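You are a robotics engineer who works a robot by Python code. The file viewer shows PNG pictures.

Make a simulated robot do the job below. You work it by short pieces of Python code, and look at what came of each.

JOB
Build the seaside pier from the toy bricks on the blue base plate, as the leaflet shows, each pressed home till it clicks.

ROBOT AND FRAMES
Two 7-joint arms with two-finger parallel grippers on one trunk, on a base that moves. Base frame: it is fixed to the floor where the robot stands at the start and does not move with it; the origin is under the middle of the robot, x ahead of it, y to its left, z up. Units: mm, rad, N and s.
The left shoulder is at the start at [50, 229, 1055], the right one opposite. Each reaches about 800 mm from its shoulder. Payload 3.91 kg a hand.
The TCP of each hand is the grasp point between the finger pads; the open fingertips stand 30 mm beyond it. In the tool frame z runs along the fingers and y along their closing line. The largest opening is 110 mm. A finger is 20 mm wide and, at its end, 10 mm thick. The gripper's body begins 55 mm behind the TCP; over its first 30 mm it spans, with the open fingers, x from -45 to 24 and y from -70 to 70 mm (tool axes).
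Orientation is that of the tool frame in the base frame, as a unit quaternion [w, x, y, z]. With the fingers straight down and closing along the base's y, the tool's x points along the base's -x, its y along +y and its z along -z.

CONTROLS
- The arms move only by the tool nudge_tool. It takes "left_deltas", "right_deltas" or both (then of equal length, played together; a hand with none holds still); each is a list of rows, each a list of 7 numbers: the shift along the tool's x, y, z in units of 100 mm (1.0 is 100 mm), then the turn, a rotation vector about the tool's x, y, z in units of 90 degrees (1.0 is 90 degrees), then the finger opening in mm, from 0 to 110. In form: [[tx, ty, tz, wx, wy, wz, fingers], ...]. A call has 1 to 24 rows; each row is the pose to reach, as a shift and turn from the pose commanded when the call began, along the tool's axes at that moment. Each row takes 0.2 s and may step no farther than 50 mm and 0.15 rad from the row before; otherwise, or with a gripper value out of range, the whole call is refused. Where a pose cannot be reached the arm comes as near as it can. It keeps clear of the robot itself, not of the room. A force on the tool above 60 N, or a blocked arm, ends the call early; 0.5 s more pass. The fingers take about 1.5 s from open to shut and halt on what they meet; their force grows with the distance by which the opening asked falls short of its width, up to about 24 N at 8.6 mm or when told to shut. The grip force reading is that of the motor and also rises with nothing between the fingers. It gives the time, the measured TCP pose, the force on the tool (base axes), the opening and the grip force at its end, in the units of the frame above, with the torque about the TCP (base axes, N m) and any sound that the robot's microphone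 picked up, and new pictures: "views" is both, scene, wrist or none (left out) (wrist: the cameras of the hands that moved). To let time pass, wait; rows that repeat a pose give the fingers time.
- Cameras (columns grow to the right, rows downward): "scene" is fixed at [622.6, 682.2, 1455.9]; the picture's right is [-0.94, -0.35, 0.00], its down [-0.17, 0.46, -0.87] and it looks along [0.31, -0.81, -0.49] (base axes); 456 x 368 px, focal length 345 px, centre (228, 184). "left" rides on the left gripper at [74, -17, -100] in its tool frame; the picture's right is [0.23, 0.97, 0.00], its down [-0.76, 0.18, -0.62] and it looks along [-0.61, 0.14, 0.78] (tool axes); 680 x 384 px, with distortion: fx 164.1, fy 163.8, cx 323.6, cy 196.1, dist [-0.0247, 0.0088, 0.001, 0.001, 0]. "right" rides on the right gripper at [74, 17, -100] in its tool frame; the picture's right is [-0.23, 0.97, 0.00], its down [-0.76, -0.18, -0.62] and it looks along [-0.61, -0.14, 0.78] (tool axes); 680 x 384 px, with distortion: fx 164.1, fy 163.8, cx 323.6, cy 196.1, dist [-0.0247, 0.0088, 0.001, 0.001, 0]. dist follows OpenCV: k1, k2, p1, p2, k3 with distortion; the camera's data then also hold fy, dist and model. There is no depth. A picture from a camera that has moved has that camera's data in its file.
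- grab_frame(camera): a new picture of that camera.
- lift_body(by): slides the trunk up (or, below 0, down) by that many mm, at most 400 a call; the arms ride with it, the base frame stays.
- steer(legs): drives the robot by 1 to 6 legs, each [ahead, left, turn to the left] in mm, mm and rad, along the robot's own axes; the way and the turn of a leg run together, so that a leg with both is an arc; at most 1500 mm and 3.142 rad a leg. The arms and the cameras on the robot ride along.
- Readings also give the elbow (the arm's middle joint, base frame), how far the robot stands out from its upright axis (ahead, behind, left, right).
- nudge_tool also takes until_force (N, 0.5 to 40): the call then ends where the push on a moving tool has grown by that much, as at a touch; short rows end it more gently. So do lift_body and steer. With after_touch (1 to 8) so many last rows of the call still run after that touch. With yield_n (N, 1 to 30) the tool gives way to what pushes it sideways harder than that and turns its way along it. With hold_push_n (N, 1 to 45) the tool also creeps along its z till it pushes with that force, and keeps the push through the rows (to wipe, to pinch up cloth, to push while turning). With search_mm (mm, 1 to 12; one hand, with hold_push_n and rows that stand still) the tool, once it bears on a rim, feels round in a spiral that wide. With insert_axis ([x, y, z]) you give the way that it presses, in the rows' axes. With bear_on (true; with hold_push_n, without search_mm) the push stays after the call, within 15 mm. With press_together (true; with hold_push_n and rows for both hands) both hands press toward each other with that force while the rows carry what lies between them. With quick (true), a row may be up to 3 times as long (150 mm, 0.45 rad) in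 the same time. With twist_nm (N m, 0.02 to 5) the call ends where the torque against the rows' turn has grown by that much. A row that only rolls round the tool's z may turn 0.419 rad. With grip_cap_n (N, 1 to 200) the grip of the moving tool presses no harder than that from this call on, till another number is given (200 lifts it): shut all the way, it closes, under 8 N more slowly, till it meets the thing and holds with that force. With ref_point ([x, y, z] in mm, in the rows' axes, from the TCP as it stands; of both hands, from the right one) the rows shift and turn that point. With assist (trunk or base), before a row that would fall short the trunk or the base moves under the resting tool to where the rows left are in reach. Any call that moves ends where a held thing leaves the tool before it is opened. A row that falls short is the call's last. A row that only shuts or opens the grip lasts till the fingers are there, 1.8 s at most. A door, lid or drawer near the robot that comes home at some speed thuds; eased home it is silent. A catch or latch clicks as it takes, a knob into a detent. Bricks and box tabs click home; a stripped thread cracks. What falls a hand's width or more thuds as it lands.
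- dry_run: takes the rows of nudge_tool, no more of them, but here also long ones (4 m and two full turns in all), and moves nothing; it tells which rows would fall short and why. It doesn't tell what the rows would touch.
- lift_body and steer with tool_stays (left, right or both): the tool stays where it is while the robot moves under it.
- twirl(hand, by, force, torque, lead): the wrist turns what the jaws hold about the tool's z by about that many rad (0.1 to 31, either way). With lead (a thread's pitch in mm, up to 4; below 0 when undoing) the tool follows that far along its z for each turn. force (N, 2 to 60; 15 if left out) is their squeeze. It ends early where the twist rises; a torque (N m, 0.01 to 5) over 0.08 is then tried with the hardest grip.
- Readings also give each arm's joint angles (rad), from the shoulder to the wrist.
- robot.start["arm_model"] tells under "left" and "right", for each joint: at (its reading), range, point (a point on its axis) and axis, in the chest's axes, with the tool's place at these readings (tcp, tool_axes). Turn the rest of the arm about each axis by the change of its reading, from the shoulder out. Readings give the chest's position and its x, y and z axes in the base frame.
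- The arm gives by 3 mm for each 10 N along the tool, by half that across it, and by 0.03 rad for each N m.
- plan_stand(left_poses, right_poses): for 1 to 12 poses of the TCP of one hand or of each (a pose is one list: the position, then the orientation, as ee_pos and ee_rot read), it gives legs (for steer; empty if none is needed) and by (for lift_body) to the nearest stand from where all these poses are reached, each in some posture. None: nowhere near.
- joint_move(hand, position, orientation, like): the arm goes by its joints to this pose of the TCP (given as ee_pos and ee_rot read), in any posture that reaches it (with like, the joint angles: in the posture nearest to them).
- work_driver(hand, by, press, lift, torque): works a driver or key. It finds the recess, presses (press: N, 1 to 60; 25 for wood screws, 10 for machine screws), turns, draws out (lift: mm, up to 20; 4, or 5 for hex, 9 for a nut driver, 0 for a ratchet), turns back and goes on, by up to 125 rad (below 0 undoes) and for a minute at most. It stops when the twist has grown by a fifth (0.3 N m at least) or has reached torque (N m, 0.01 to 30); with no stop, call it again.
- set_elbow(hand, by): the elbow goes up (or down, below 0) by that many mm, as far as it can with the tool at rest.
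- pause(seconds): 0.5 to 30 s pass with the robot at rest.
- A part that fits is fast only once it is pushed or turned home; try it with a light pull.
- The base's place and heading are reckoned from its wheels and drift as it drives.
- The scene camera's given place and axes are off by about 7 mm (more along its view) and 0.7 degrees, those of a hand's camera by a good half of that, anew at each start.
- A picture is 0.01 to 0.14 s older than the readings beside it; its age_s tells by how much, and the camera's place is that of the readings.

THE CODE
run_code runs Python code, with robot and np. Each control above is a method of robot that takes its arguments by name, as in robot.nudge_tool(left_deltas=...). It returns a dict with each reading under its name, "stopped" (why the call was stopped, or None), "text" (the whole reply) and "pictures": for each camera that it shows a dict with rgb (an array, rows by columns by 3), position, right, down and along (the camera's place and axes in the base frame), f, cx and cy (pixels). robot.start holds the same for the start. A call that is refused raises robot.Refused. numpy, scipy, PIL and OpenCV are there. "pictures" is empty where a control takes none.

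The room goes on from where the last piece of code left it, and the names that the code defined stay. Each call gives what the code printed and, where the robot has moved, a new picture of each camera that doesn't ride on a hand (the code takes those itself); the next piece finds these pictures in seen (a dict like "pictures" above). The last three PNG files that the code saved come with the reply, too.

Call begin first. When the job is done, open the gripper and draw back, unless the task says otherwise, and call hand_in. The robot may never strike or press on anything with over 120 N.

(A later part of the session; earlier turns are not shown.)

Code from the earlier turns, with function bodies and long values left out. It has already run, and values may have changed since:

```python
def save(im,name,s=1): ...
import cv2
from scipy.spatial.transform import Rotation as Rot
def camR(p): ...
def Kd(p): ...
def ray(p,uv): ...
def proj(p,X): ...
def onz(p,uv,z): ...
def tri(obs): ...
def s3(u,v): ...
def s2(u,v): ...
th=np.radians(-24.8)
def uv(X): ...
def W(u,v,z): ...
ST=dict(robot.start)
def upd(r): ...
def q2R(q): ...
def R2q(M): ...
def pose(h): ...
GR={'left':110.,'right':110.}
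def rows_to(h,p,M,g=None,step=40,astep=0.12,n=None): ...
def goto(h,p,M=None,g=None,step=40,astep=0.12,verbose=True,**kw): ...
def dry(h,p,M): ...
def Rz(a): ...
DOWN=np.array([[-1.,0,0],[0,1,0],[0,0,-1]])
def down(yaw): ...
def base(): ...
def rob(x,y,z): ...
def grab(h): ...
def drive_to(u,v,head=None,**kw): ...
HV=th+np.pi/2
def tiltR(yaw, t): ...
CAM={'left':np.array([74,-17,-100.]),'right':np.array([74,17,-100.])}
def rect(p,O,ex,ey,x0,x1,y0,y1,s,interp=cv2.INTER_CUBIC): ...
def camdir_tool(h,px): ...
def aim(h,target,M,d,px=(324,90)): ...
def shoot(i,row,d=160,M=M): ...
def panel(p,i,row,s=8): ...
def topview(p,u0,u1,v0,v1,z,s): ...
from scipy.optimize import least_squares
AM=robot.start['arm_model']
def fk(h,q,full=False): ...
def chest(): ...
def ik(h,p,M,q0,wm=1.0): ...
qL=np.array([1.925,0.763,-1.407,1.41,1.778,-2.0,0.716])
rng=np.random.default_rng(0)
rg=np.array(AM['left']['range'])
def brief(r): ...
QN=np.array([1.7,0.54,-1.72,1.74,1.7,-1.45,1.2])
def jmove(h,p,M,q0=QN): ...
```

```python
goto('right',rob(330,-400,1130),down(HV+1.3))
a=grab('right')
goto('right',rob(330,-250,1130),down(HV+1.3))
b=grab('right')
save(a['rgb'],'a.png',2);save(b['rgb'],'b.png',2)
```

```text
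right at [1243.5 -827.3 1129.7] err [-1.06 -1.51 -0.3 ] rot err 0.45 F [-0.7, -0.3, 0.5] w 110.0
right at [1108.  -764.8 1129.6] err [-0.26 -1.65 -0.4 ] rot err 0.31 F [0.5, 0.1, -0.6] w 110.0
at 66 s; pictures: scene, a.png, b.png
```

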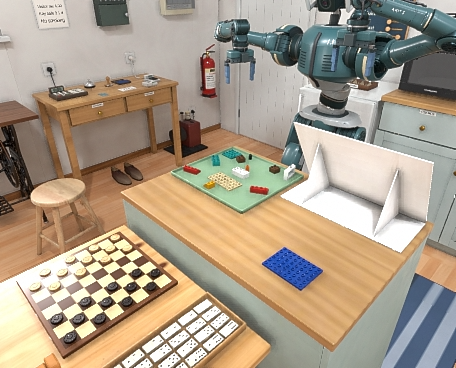

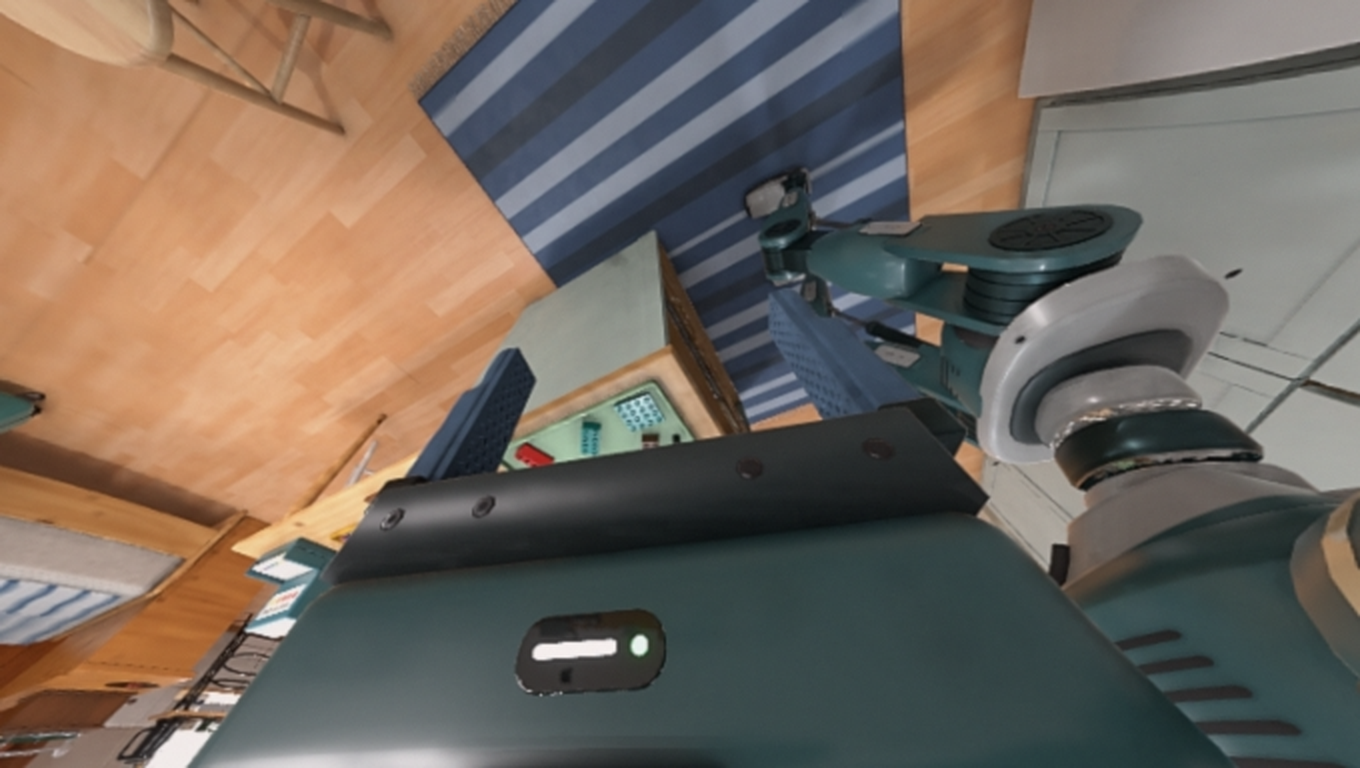

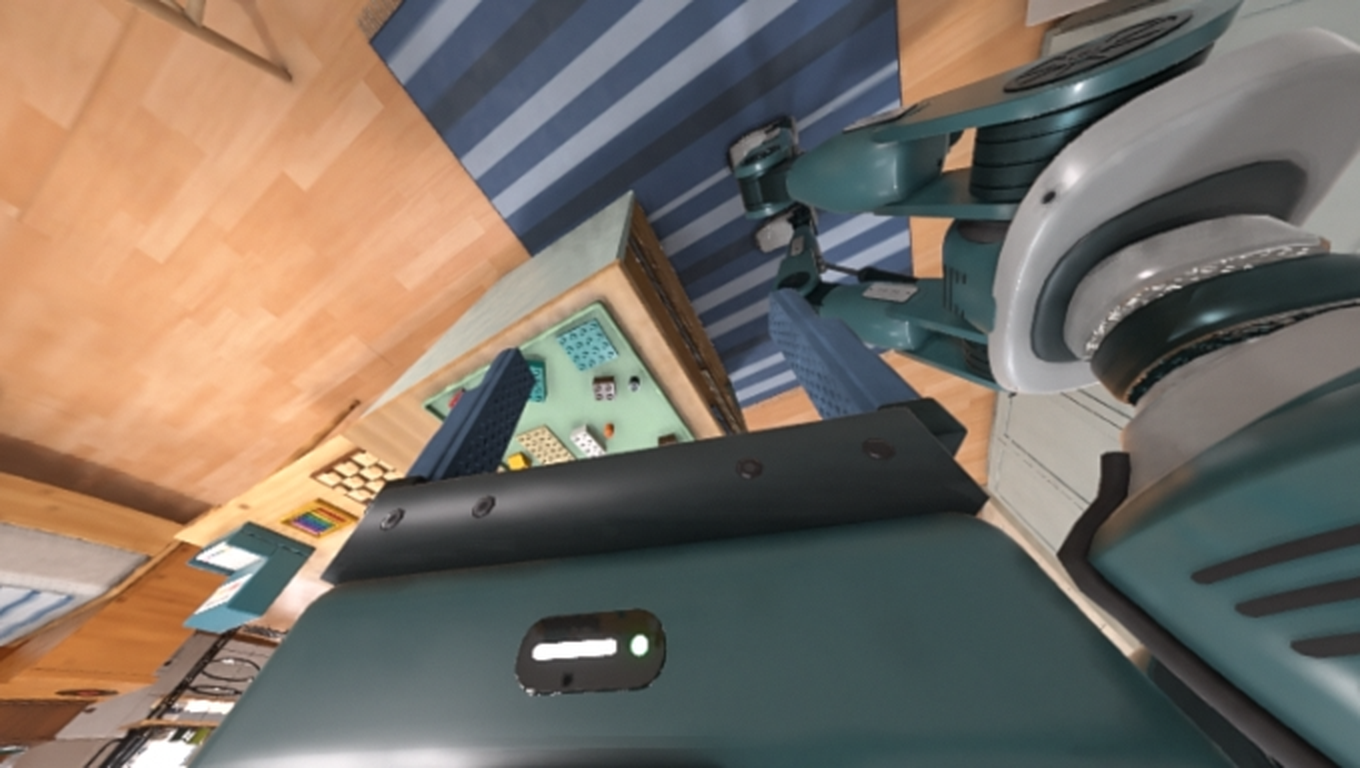

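```python
def torob(X):
    b_=base(); return Rz(-b_[2])@(np.array(X)-np.array([b_[0],b_[1],0]))
X,e=tri([(a,s2(760,238)),(b,s2(738,178))]); print('knee',torob(X),e)
print('toe',torob(onz(a,s2(746,198),10)),torob(onz(b,s2(728,150),10)))
print('cab',torob(onz(a,s2(657,231),0)),torob(onz(b,s2(633,190),0)))
X,e=tri([(a,s2(671,345)),(b,s2(620,262))]); print('table corner',torob(X),uv(X),e)
X,e=tri([(a,s2(1020,340)),(b,s2(1049,198))]); print('hip',torob(X),e)
```

```text
knee [ 152.89 -158.32  381.22] [1.4, 1.4]
toe [  93.92 -164.76   10.  ] [  95.97 -172.84   10.  ]
cab [ 394.87 -211.87    0.  ] [ 400.5  -220.26    0.  ]
table corner [ 386.98 -218.83  787.41] [1294.88 -170.99  787.41] [1.1, 1.1]
hip [  25.13 -123.33  924.12] [0.3, 0.3]
at 66 s; pictures: none, as the robot has not moved
```

```python
goto('right',rob(380,-230,1150),down(HV))
drive_to(1060,-425,HV)
def settle(h):
    r=upd(robot.pause(seconds=0.5)); return r
goto('right',aim('right',W(1075,95,830),down(HV),230),down(HV))
settle('right'); print(pose('right')[0],ST['right_joint angles'])
a=grab('right'); save(a['rgb'],'a.png',2)
save(topview(a,980,1180,0,200,832,5),'b.png')
```

```text
right at [1111.8 -706.9 1148.9] err [ 0.83  2.47 -1.1 ] rot err 0.58 F [0.5, 0.4, 0.0] w 110.0
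  >> stopped in leg 1: the robot was blocked (the scanner: something stands in the base's way); the commanded pose is now the measured one ['stops so far: 1', "stopped in leg 1: the robot was blocked (the scanner: something stands in the base's way); the commanded pose is now the measured one"]
base [1066.56 -469.42] 90.40366754247925 [429.0, 295.0, 559.0, 543.0]
  >> None ['stops so far: 1']
right at [1049.4 -321.8  958.3] err [ 0.72  0.89 -0.59] rot err 0.33 F [0.2, -0.3, -0.2] w 110.0
[1048.8 -322.6  958.9] [1.466, -0.175, -1.738, 0.344, 1.676, -1.428, 0.531]
at 77 s; pictures: scene, a.png, b.png
```

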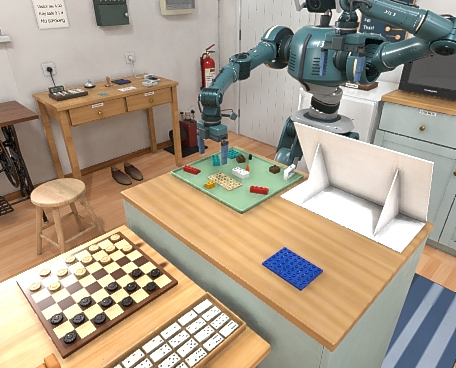

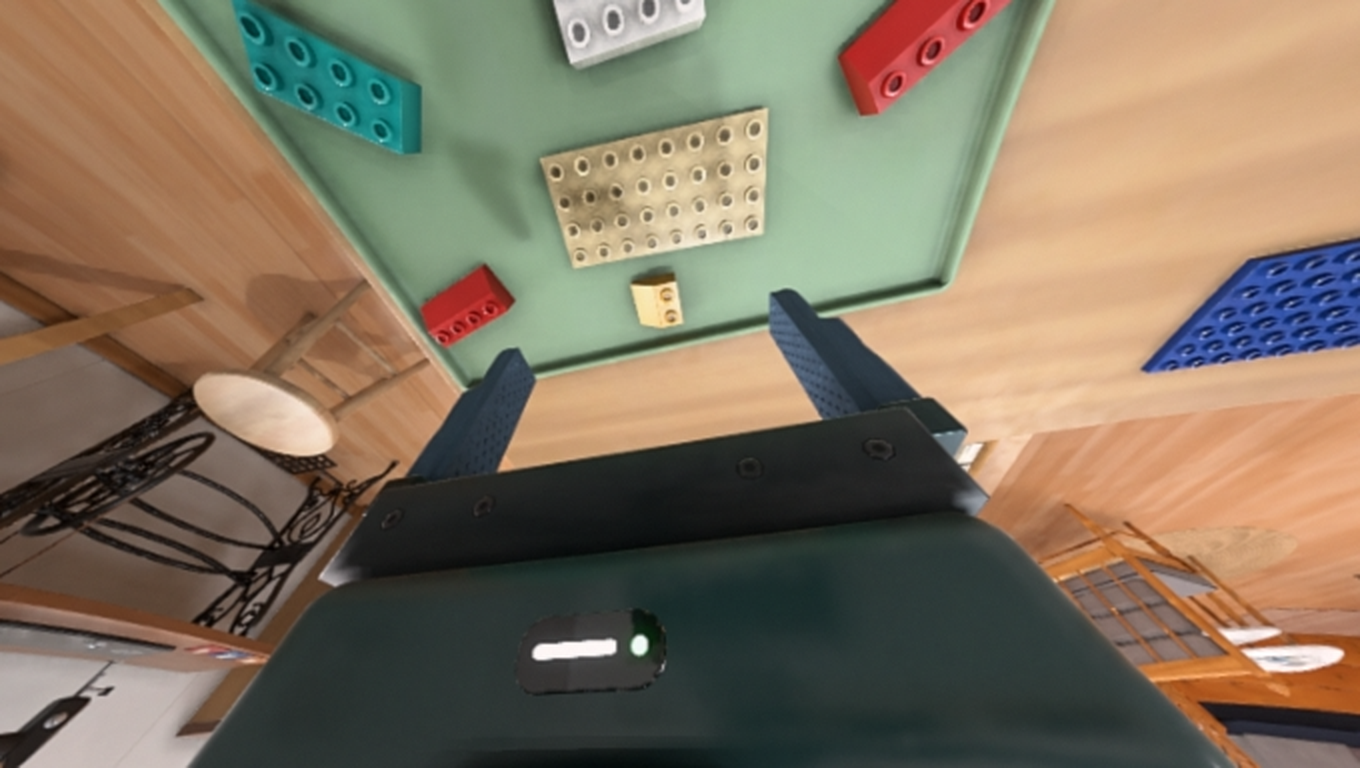

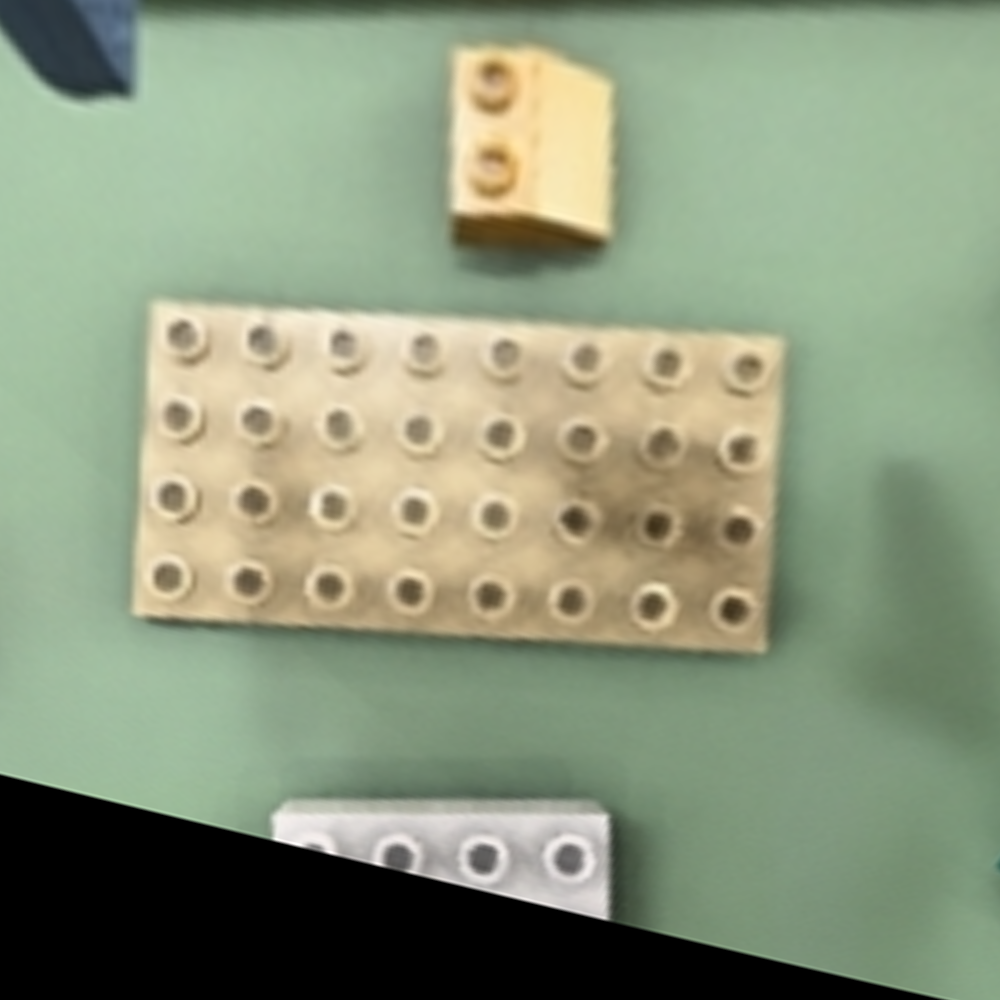

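```python
def brief(r):
    out=[l for l in r['text'].split('\n') if not any(l.startswith(k+':') for k in ('stops so far','time_s','left_ee_pos','left_ee_rot','left_contact_force','left_torque','left_grip_width','left_grasp_force','left_joint angles','left_elbow','right_ee_pos','right_ee_rot','right_contact_force','right_torque','right_grip_width','right_grasp_force','right_joint angles','right_elbow','trunk travel left (down, up)','robot x, y, heading','stands out','chest position','chest axes')) and 'joints allow a turn' not in l]
    if r.get('stopped') or out: print('  >>',r.get('stopped'),out)
def snap(h,wait=0.5):
    if wait: upd(robot.pause(seconds=wait))
    p=dict(robot.grab_frame(camera=h)['pictures'][h]); p['tp'],p['tM']=pose(h); p['hand']=h; p['q']=list(ST[h+'_joint angles']); p['w']=ST[h+'_grip_width']
    return p
goto('right',W(1200,0,1050),down(HV))
drive_to(930,-480,HV)
def reach(h,p,M):
    c0,C=chest(); q,e,m=ik(h,C.T@(p-c0),C.T@M,np.array(ST[h+'_joint angles'])); return e,m
CAL={'right':[], 'left':[]}
tc=W(1072,95,832)
def orient(yaw,tx=0,ty=0): return down(yaw)@Rot.from_rotvec([np.radians(tx),np.radians(ty),0]).as_matrix()
views=[(0,0,0,200,(324,90)),(0,0,15,190,(324,110)),(35,0,0,200,(324,90)),(75,0,0,200,(324,90)),(75,10,10,210,(260,80)),(0,15,0,210,(390,80)),(-35,0,0,200,(324,90)),(-75,0,0,200,(324,90)),(-75,-12,-10,220,(324,80)),(0,-15,0,210,(250,90)),(0,0,-12,260,(324,90))]
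for yw,tx,ty,d,px in views:
    M=orient(HV+np.radians(yw),tx,ty); p=aim('right',tc,M,d,px)
    low=min((p+M@np.array([0,sy*65,30]))[2] for sy in(-1,1))
    print(yw,tx,ty,uv(p),round(low),reach('right',p,M))
```

```text
right at [1088.3 -505.9 1049.6] err [-1.03 -2.56 -0.4 ] rot err 0.46 F [0.5, 0.0, 0.5] w 110.0
base [ 933.87 -485.02] 89.9453013063746 [513.0, 295.0, 560.0, 457.0]
0 0 0 [1084.93  149.82  931.04] 901 (np.float64(0.003746399743212572), np.float64(0.5605205661191752))
0 0 15 [1081.23  155.24  905.53] 877 (np.float64(36.66634802396669), np.float64(0.09661216977775489))
35 0 0 [1051.15  147.32  931.04] 901 (np.float64(0.005486732488177593), np.float64(0.4904131524244547))
75 0 0 [1022.39  121.68  931.04] 901 (np.float64(0.0020670104548724073), np.float64(0.5485310625805663))
75 10 10 [966.06  58.62 907.34] 867 (np.float64(0.0018591675010895877), np.float64(0.4978548782380302))
0 15 0 [1122.2   142.95  948.04] 902 (np.float64(0.002380643489905955), np.float64(0.46166569660073087))
-35 0 0 [1114.03  132.49  931.04] 901 (np.float64(0.0013069298922091363), np.float64(0.5716241335278249))
-75 0 0 [1128.3    96.7   931.04] 901 (np.float64(0.0011380735405393503), np.float64(0.5847158792619005))
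-75 -12 -10 [1121.55   66.69  954.87] 913 (np.float64(0.001836239279722607), np.float64(0.5676252509686643))
0 -15 0 [1039.36  167.22  939.72] 894 (np.float64(0.1555072770079888), np.float64(0.16459184867126297))
0 0 -12 [1083.71  109.99  997.48] 968 (np.float64(0.0008778743306765756), np.float64(0.6368297921280022))
at 81 s; pictures: scene
```

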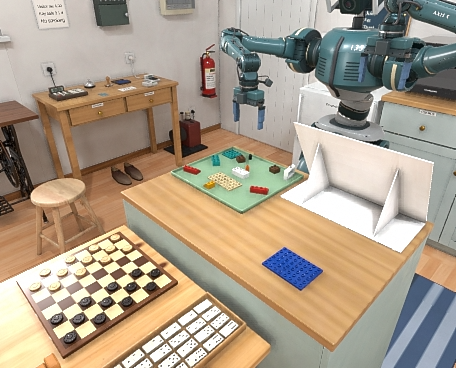

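```python
views=[(0,0,0,200,(324,90)),(0,0,-12,260,(324,90)),(0,15,0,210,(390,80)),(35,0,0,200,(324,90)),(75,0,0,200,(324,90)),(75,8,8,235,(300,80)),(30,-12,-5,220,(270,90)),(-35,0,0,200,(324,90)),(-75,0,0,200,(324,90)),(-75,-12,-10,220,(324,80)),(-40,0,-20,200,(324,120))]
for yw,tx,ty,d,px in views:
    M=orient(HV+np.radians(yw),tx,ty); p=aim('right',tc,M,d,px)
    low=min((p+M@np.array([0,sy*65,30]))[2] for sy in(-1,1)); assert low>885,low
    goto('right',p,M,verbose=False); s=snap('right'); CAL['right'].append(s)
    Mc=s['tM'].T@camR(s)
    print((s['tp']-p), s['tM'].T@(s['position']-s['tp']), np.round(Mc[:,2],4).tolist(), s['age_s'])
save(np.vstack([np.hstack([topview(s,995,1155,45,145,832,2.5) for s in CAL['right'][i:i+3]]) for i in (0,3,6,8)]),'a.png')
```

```text
[-0.62 -0.43  0.06] [  71.96   16.56 -101.06] [-0.6064, -0.1414, 0.7825] 0.108
[0.4  0.42 1.72] [  72.46   17.66 -101.05] [-0.6056, -0.1419, 0.783] 0.12
[ 2.33 -1.86 -2.14] [  71.76   18.52 -102.37] [-0.6048, -0.1424, 0.7836] 0.11
[-0.7  -0.53  0.16] [  70.98   15.6  -101.91] [-0.607, -0.1427, 0.7818] 0.135
[0.26 0.99 0.46] [  74.03   16.29 -100.78] [-0.6066, -0.1437, 0.7818] 0.127
[-2.86  0.69 -1.53] [  72.99   15.29 -100.12] [-0.6059, -0.1407, 0.7831] 0.132
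[ 2.78 -0.09  0.57] [  72.88   18.32 -100.98] [-0.6077, -0.1426, 0.7813] 0.109
[-0.17  0.11  1.46] [ 72.9   18.64 -99.06] [-0.608, -0.1438, 0.7808] 0.12
[ 0.2  -0.52 -0.34] [  74.72   18.85 -100.9 ] [-0.6059, -0.1421, 0.7828] 0.128
[-1.29  0.69  0.13] [  74.18   19.27 -100.95] [-0.6075, -0.1407, 0.7818] 0.118
[ 0.89 -0.24 -1.34] [  71.62   17.41 -101.86] [-0.6072, -0.1429, 0.7816] 0.11
at 103 s; pictures: scene, a.png
```

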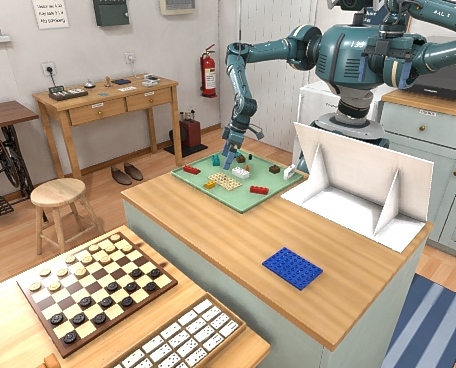

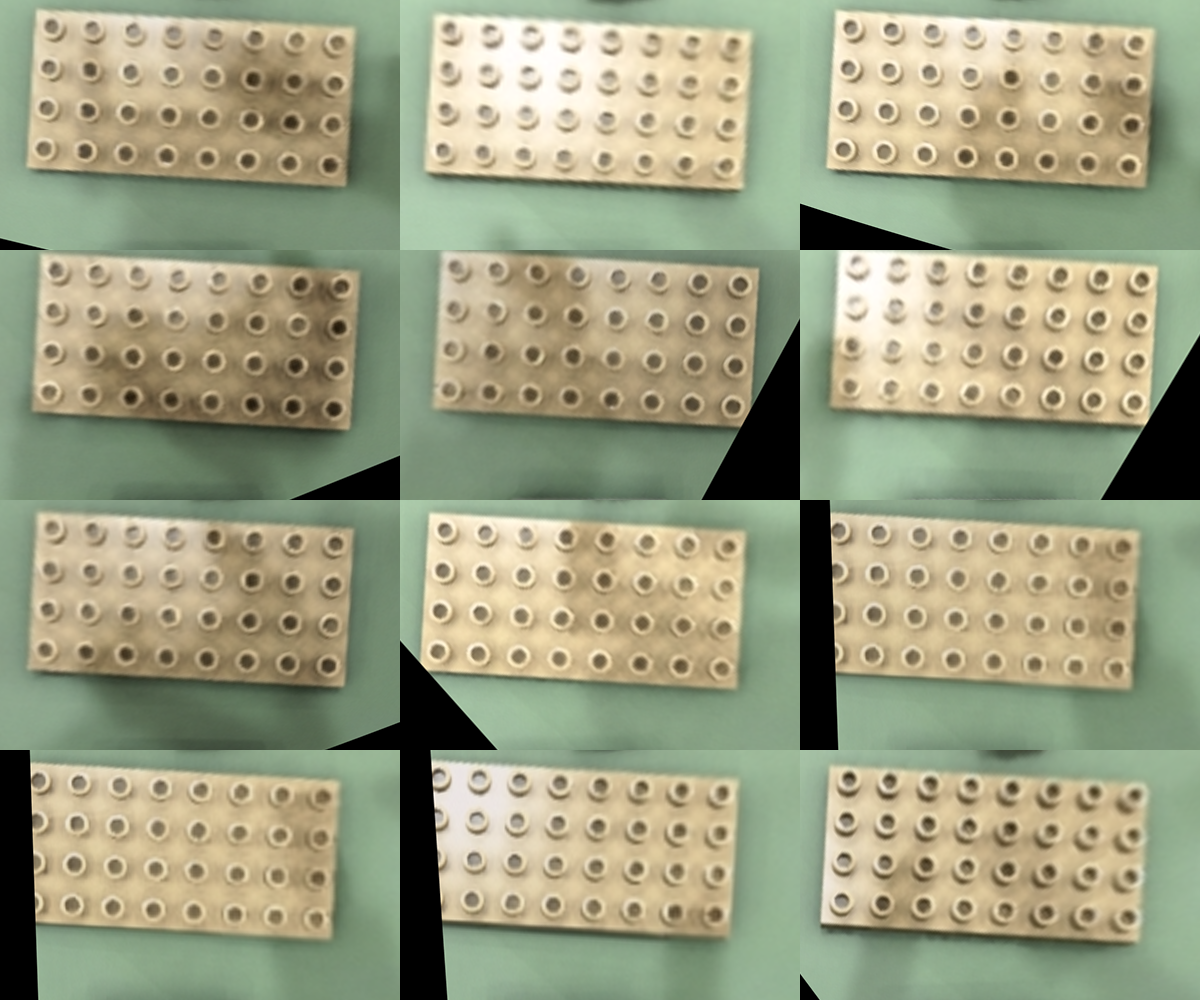

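```python
from scipy import ndimage as ndi
def ring_tmpl(s,ri=3.0,ro=4.7,R=4.6,blur=0.6):
    n=int(np.ceil(R*s)); y,x=np.mgrid[-n:n+1,-n:n+1]/s; r=np.hypot(x,y)
    t=1/(1+np.exp(-(r-ri)/(blur*0.6))); m=(r<=R).astype(np.float32)
    t=(t-(t*m).sum()/m.sum())*m
    return t.astype(np.float32),m
def stud_resp(img,s):
    g=np.log(img.astype(np.float32).mean(2)+15)
    t,m=ring_tmpl(s)
    num=cv2.filter2D(g,-1,t); mu=cv2.filter2D(g,-1,m)/m.sum(); var=cv2.filter2D(g*g,-1,m)/m.sum()-mu*mu
    return num/np.sqrt((np.maximum(var,0)+0.0008)*m.sum()*(t*t).sum())
def peak(resp,x,y,rad):
    x0,y0=int(round(x)),int(round(y)); r=int(rad)
    if x0-r-1<0 or y0-r-1<0 or x0+r+2>resp.shape[1] or y0+r+2>resp.shape[0]: return None
    w=resp[y0-r:y0+r+1,x0-r:x0+r+1]; j,i=np.unravel_index(np.argmax(w),w.shape); X,Y=x0-r+i,y0-r+j
    c=resp[Y,X]; dx=0.5*(resp[Y,X-1]-resp[Y,X+1])/(resp[Y,X-1]-2*c+resp[Y,X+1]-1e-9); dy=0.5*(resp[Y-1,X]-resp[Y+1,X])/(resp[Y-1,X]-2*c+resp[Y+1,X]-1e-9)
    return X+np.clip(dx,-1,1),Y+np.clip(dy,-1,1),c
def grid(nx,ny,pitch=16.): return np.array([[(i-(nx-1)/2)*pitch,(j-(ny-1)/2)*pitch,0] for j in range(ny) for i in range(nx)])
def detect_studs(p,ctr,yaw,G,search=7,s=4,thr=0.5,local=2.5):
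    e1=Rz(yaw)[:,0]; e2=Rz(yaw)[:,1]
    x0,y0=G[:,0].min()-search-12,G[:,1].min()-search-12
    img=rect(p,ctr,e1,e2,x0,G[:,0].max()+search+12,y0,G[:,1].max()+search+12,s)
    resp=stud_resp(img,s); px=(G[:,:2]-[x0,y0])*s
    n=int(search*s); acc=np.zeros((2*n+1,2*n+1))
    for x,y in np.round(px).astype(int): acc+=resp[y-n:y+n+1,x-n:x+n+1]
    j,i=np.unravel_index(np.argmax(acc),acc.shape); out=[]
    for k,(x,y) in enumerate(px):
        pk=peak(resp,x+i-n,y+j-n,local*s)
        if pk and pk[2]>thr:
            X=ctr+e1*(pk[0]/s+x0)+e2*(pk[1]/s+y0); q=proj(p,X)
            if 6<q[0]<673 and 6<q[1]<377: out.append((k,q,pk[2],X))
    return out
G48=grid(8,4)
obs=[detect_studs(s,W(1071.5,105,832),th-np.radians(3.2),G48) for s in CAL['right']]
print([len(o) for o in obs])
NOM={h:np.stack([np.array(x) for x in ax],axis=1) for h,ax in {'left':([0.2295,0.9733,0],[-0.7611,0.1795,-0.6233],[-0.6067,0.1429,0.782]),'right':([-0.2295,0.9733,0],[-0.7611,-0.1795,-0.6233],[-0.6067,-0.1429,0.782])}.items()}
def ortho(M): u_,_,v_=np.linalg.svd(M); return u_@v_
NOM={h:ortho(M) for h,M in NOM.items()}
def campose(s,mode):
    h=s['hand']
    if mode=='pic': return np.array(s['position'],float),ortho(camR(s))
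    if mode=='ee': return s['tp']+s['tM']@CAM[h],s['tM']@NOM[h]
    a_,b_=campose(s,'pic'),campose(s,'ee'); return (a_[0]+b_[0])/2,ortho(a_[1]+b_[1])
def withcam(s,pos,Rc):
    d=dict(s); d['position']=pos; d['right'],d['down'],d['along']=Rc[:,0],Rc[:,1],Rc[:,2]; return d
def calib(views,obs,G,x0,mode,fixpitch=False):
    def f(x):
        res=[]; P=x[6:9]+(G*(1 if fixpitch else x[10]))@Rz(x[9]).T
        for s,o in zip(views,obs):
            pos,Rc=campose(s,mode); c=withcam(s,pos+Rc@x[:3],Rc@Rot.from_rotvec(x[3:6]).as_matrix())
            res.append((proj(c,P[[k[0] for k in o]])-np.array([k[1] for k in o])).ravel())
        return res
    sol=least_squares(lambda x:np.concatenate(f(x)),x0,loss='soft_l1',f_scale=0.5,x_scale=[1,1,1,.01,.01,.01,1,1,1,.01,.01])
    return sol.x,f(sol.x)
for mode in('pic','ee','avg'):
    x,res=calib(CAL['right'],obs,G48,np.r_[np.zeros(6),W(1071.5,105,832),th-np.radians(3.2),1.],mode)
    print(mode,x[:3],np.degrees(x[3:6]),uv(x[6:9]),np.degrees(x[9]-th),x[10]*16,'rms',np.sqrt(np.mean(np.concatenate(res)**2)))
    print('  ',[np.round(r_.reshape(-1,2).mean(0),2).tolist() for r_ in res], np.round([r_.reshape(-1,2).std(0).mean() for r_ in res],2))
```

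```text
[32, 32, 32, 32, 32, 32, 32, 32, 28, 28, 32]
pic [ 6.13  2.09 -0.74] [-0.45 -0.42 -0.71] [1068.02  109.04  837.51] -3.0767136547528047 16.06360637430466 rms 0.5623410173134351
   [[0.07, -0.86], [0.05, 0.14], [-0.19, 0.29], [0.83, -0.81], [-0.43, 1.22], [0.25, -0.48], [-0.52, 0.72], [-0.61, -0.04], [0.33, 0.0], [-0.15, 0.24], [0.55, -0.27]] [0.12 0.21 0.22 0.17 0.22 0.23 0.23 0.2  0.12 0.22 0.22]
ee [ 2.14  5.55 -1.47] [ 0.22  0.54 -0.17] [1068.51  107.89  834.92] -3.011408361707384 16.375519203725013 rms 0.5184114422646414
   [[-0.62, -0.4], [-0.84, -0.08], [0.17, 0.11], [0.37, 0.96], [-0.18, -0.24], [0.58, -0.08], [0.3, 0.2], [-0.59, 0.16], [0.56, -1.31], [-0.05, -0.01], [-0.07, 0.28]] [0.13 0.17 0.12 0.13 0.13 0.18 0.17 0.26 0.2  0.16 0.09]
avg [ 4.37  3.89 -1.04] [-0.09 -0.01 -0.49] [1068.38  108.45  836.12] -3.036469565672133 16.23081403060992 rms 0.38664644751598465
   [[-0.3, -0.65], [-0.35, 0.02], [0.01, 0.16], [0.59, -0.0], [-0.26, 0.33], [0.52, -0.38], [-0.11, 0.39], [-0.59, 0.1], [0.5, -0.56], [-0.04, 0.2], [0.23, 0.0]] [0.09 0.17 0.18 0.14 0.12 0.2  0.14 0.1  0.15 0.18 0.14]
at 103 s; pictures: none, as the robot has not moved
```

```python
M=down(HV); p=aim('right',W(1068,108,836),M,190,(324,100)); goto('right',p,M)
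def nudge(h,rows,**kw):
    r=upd(robot.nudge_tool(**{h+'_deltas':[[float(v) for v in row] for row in rows]},**kw)); brief(r); return r
def pnp_rel(s,o,P):  # camera pose from studs
    K,d=Kd(s); Rc=ortho(camR(s)); rv=Rot.from_matrix(Rc.T).as_rotvec().reshape(3,1); tv=(-Rc.T@s['position']).reshape(3,1)
    ok,rv,tv=cv2.solvePnP(P[[k[0] for k in o]],np.array([k[1] for k in o]),K,d,rv.copy(),tv.copy(),True)
    Rc=Rot.from_rotvec(rv.ravel()).as_matrix().T; return -Rc@tv.ravel(),Rc
P48=W(1068.4,108.5,837.5)+G48@Rz(th-np.radians(3.05)).T
seq=[(0,0),(0,0),(1,0),(1,0),(1,0),(-1,0),(-1,0),(0,1),(0,1),(0,-1),(0,-1),(-1,0)]
cum=np.zeros(2); T0=None
for d in seq:
    if d!=(0,0): nudge('right',[[d[0]/100,d[1]/100,0,0,0,0,110]])
    cum+=d; s=snap('right'); o=detect_studs(s,W(1068.4,108.5,837.5),th-np.radians(3.05),G48)
    if T0 is None: T0=s; X0=np.mean([onz(T0,k[1],837.5) for k in o],0)
    X=np.mean([onz(T0,k[1],837.5) for k in o],0)
    print(cum,'seen',-(M.T@(X-X0))[:2],'ee',M.T@(s['tp']-T0['tp']),'pic',M.T@(s['position']-T0['position']),len(o),ST['right_ee_rot'])
```

```text
right at [1044.4 -312.   924.4] err [-0.59 -0.62  0.32] rot err 0.28 F [0.0, -0.3, -0.4] w 110.0
[0. 0.] seen [-0. -0.] ee [0. 0. 0.] pic [0. 0. 0.] 32 [0.001, -0.538, 0.843, -0.001]
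[0. 0.] seen [-0.16 -0.06] ee [ 0.   0.  -0.1] pic [-0.09  0.04  0.  ] 32 [0.0, -0.538, 0.843, -0.001]
[1. 0.] seen [ 1.17 -0.19] ee [ 0.52 -0.79  0.2 ] pic [ 0.72 -1.54  0.3 ] 32 [0.0, -0.538, 0.843, -0.001]
[2. 0.] seen [ 1.25 -0.02] ee [ 0.6  -0.61  0.3 ] pic [ 0.67 -1.41  0.4 ] 32 [0.0, -0.538, 0.843, -0.001]
[3. 0.] seen [ 2.51 -0.16] ee [ 2.51 -0.28 -1.5 ] pic [ 2.03 -0.61 -1.6 ] 32 [0.0, -0.538, 0.843, 0.0]
[2. 0.] seen [2.   0.72] ee [3.38 0.64 0.6 ] pic [ 1.56  0.27 -1.2 ] 32 [0.0, -0.538, 0.843, 0.0]
[1. 0.] seen [0.66 0.83] ee [ 1.26 -0.14  0.5 ] pic [-0.57  1.15 -0.2 ] 32 [0.0, -0.539, 0.842, 0.0]
[1. 1.] seen [0.58 0.66] ee [ 1.26 -0.36  0.4 ] pic [-0.66  0.96 -0.3 ] 32 [0.0, -0.539, 0.843, -0.001]
[1. 2.] seen [0.06 2.08] ee [1.38 1.56 0.4 ] pic [-1.75  1.47 -1.2 ] 32 [0.0, -0.539, 0.843, -0.001]
[1. 1.] seen [-0.02  0.8 ] ee [ 0.32  1.17 -0.1 ] pic [-0.27  0.13 -2.3 ] 32 [0.0, -0.539, 0.843, -0.001]
[1. 0.] seen [0.02 0.68] ee [0.41 1.13 0.  ] pic [-0.27  0.13 -2.3 ] 32 [0.0, -0.539, 0.843, -0.001]
[0. 0.] seen [-0.64 -0.05] ee [-0.57 -0.29  0.  ] pic [-1.01 -0.75 -1.8 ] 32 [0.0, -0.539, 0.843, -0.001]
at 115 s; pictures: scene
```

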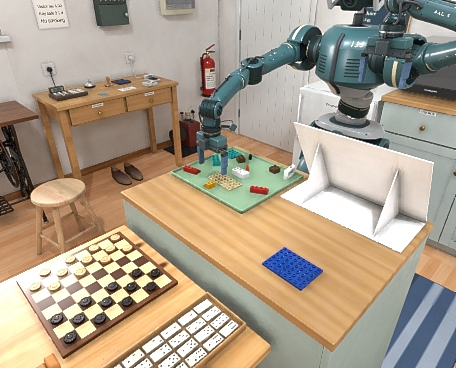

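```python
x,res=calib(CAL['right'],obs,G48,np.r_[np.zeros(6),W(1071.5,105,832),th-np.radians(3.2),1.],'avg',True); print(x[:3],np.degrees(x[3:6]),uv(x[6:9]),np.sqrt(np.mean(np.concatenate(res)**2)))
DX={'right':x[:6].copy(),'left':np.zeros(6)}
def cam_in_tool(h):
    x=DX[h]; return CAM[h]+NOM[h]@x[:3], NOM[h]@Rot.from_rotvec(x[3:6]).as_matrix()
def toolcam(s): return withcam(s,*cam_in_tool(s['hand']))
def toolpose(s):
    h=s['hand']; pos,Rc=campose(s,'avg'); M=Rc@NOM[h].T; return pos-M@CAM[h],M
def worldcam(s,T=None):
    p,M=toolpose(s) if T is None else T; c,Rc=cam_in_tool(s['hand']); return withcam(s,p+M@c,M@Rc)
def setgrip(h,g,**kw):
    GR[h]=float(g); return nudge(h,[[0,0,0,0,0,0,g]],**kw)
def crop(s,box,z,pts=None,lines=None,gain=1.0):
    x0,y0,x1,y1=[int(v) for v in box]
    A=np.array([[z,0,(-x0+0.5)*z-0.5],[0,z,(-y0+0.5)*z-0.5]],float)
    im=cv2.warpAffine(np.asarray(s['rgb']),A,(int((x1-x0)*z),int((y1-y0)*z)),flags=cv2.INTER_CUBIC)
    if gain!=1: im=(255*(im/255.)**(1/gain)).astype(np.uint8)
    T=lambda q:(int(round(16*(A[0,0]*q[0]+A[0,2]))),int(round(16*(A[1,1]*q[1]+A[1,2]))))
    for q in (pts if pts is not None else []): cv2.circle(im,T(q),32,(255,0,255),-1,cv2.LINE_AA,4)
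    for a_,b_ in (lines if lines is not None else []): cv2.line(im,T(a_),T(b_),(255,255,0),1,cv2.LINE_AA,4)
    return im
goto('right',W(1030,-20,960),down(HV))
FT=[]
for g in (64,32,0):
    setgrip('right',g); s=snap('right'); FT.append(s); print(s['w'])
def fingerpts(w): return np.array([[sx*10,sy*(w/2+t),30] for sx in(-1,1) for sy in(-1,1) for t in (0,10)],float)
save(np.vstack([crop(s,(250,135,420,195),7,proj(toolcam(s),fingerpts(s['w'])),gain=1.5) for s in FT]),'a.png')
save(FT[1]['rgb'],'b.png',2)
print(cam_in_tool('right')[0])
```

```text
[4.44 3.48 0.26] [ 0.    0.   -0.53] [1068.32  108.24  836.8 ] 0.44615423972822266
right at [ 925.4 -451.   959.7] err [-1.22 -0.81 -0.3 ] rot err 0.25 F [-0.2, 0.1, 0.0] w 110.0
  >> None ['left_mean force: [0.05, -0.26, 0.02]', 'right_mean force: [0.21, -0.17, -0.05]']
64.4
  >> None ['left_mean force: [0.07, 0.01, -0.06]', 'right_mean force: [-0.23, -0.07, -0.11]']
32.4
  >> None ['left_mean force: [-0.2, 0.02, -0.03]', 'right_mean force: [0.24, 0.23, 0.02]']
0.0
[  70.17   20.66 -101.97]
at 121 s; pictures: scene, a.png, b.png
```

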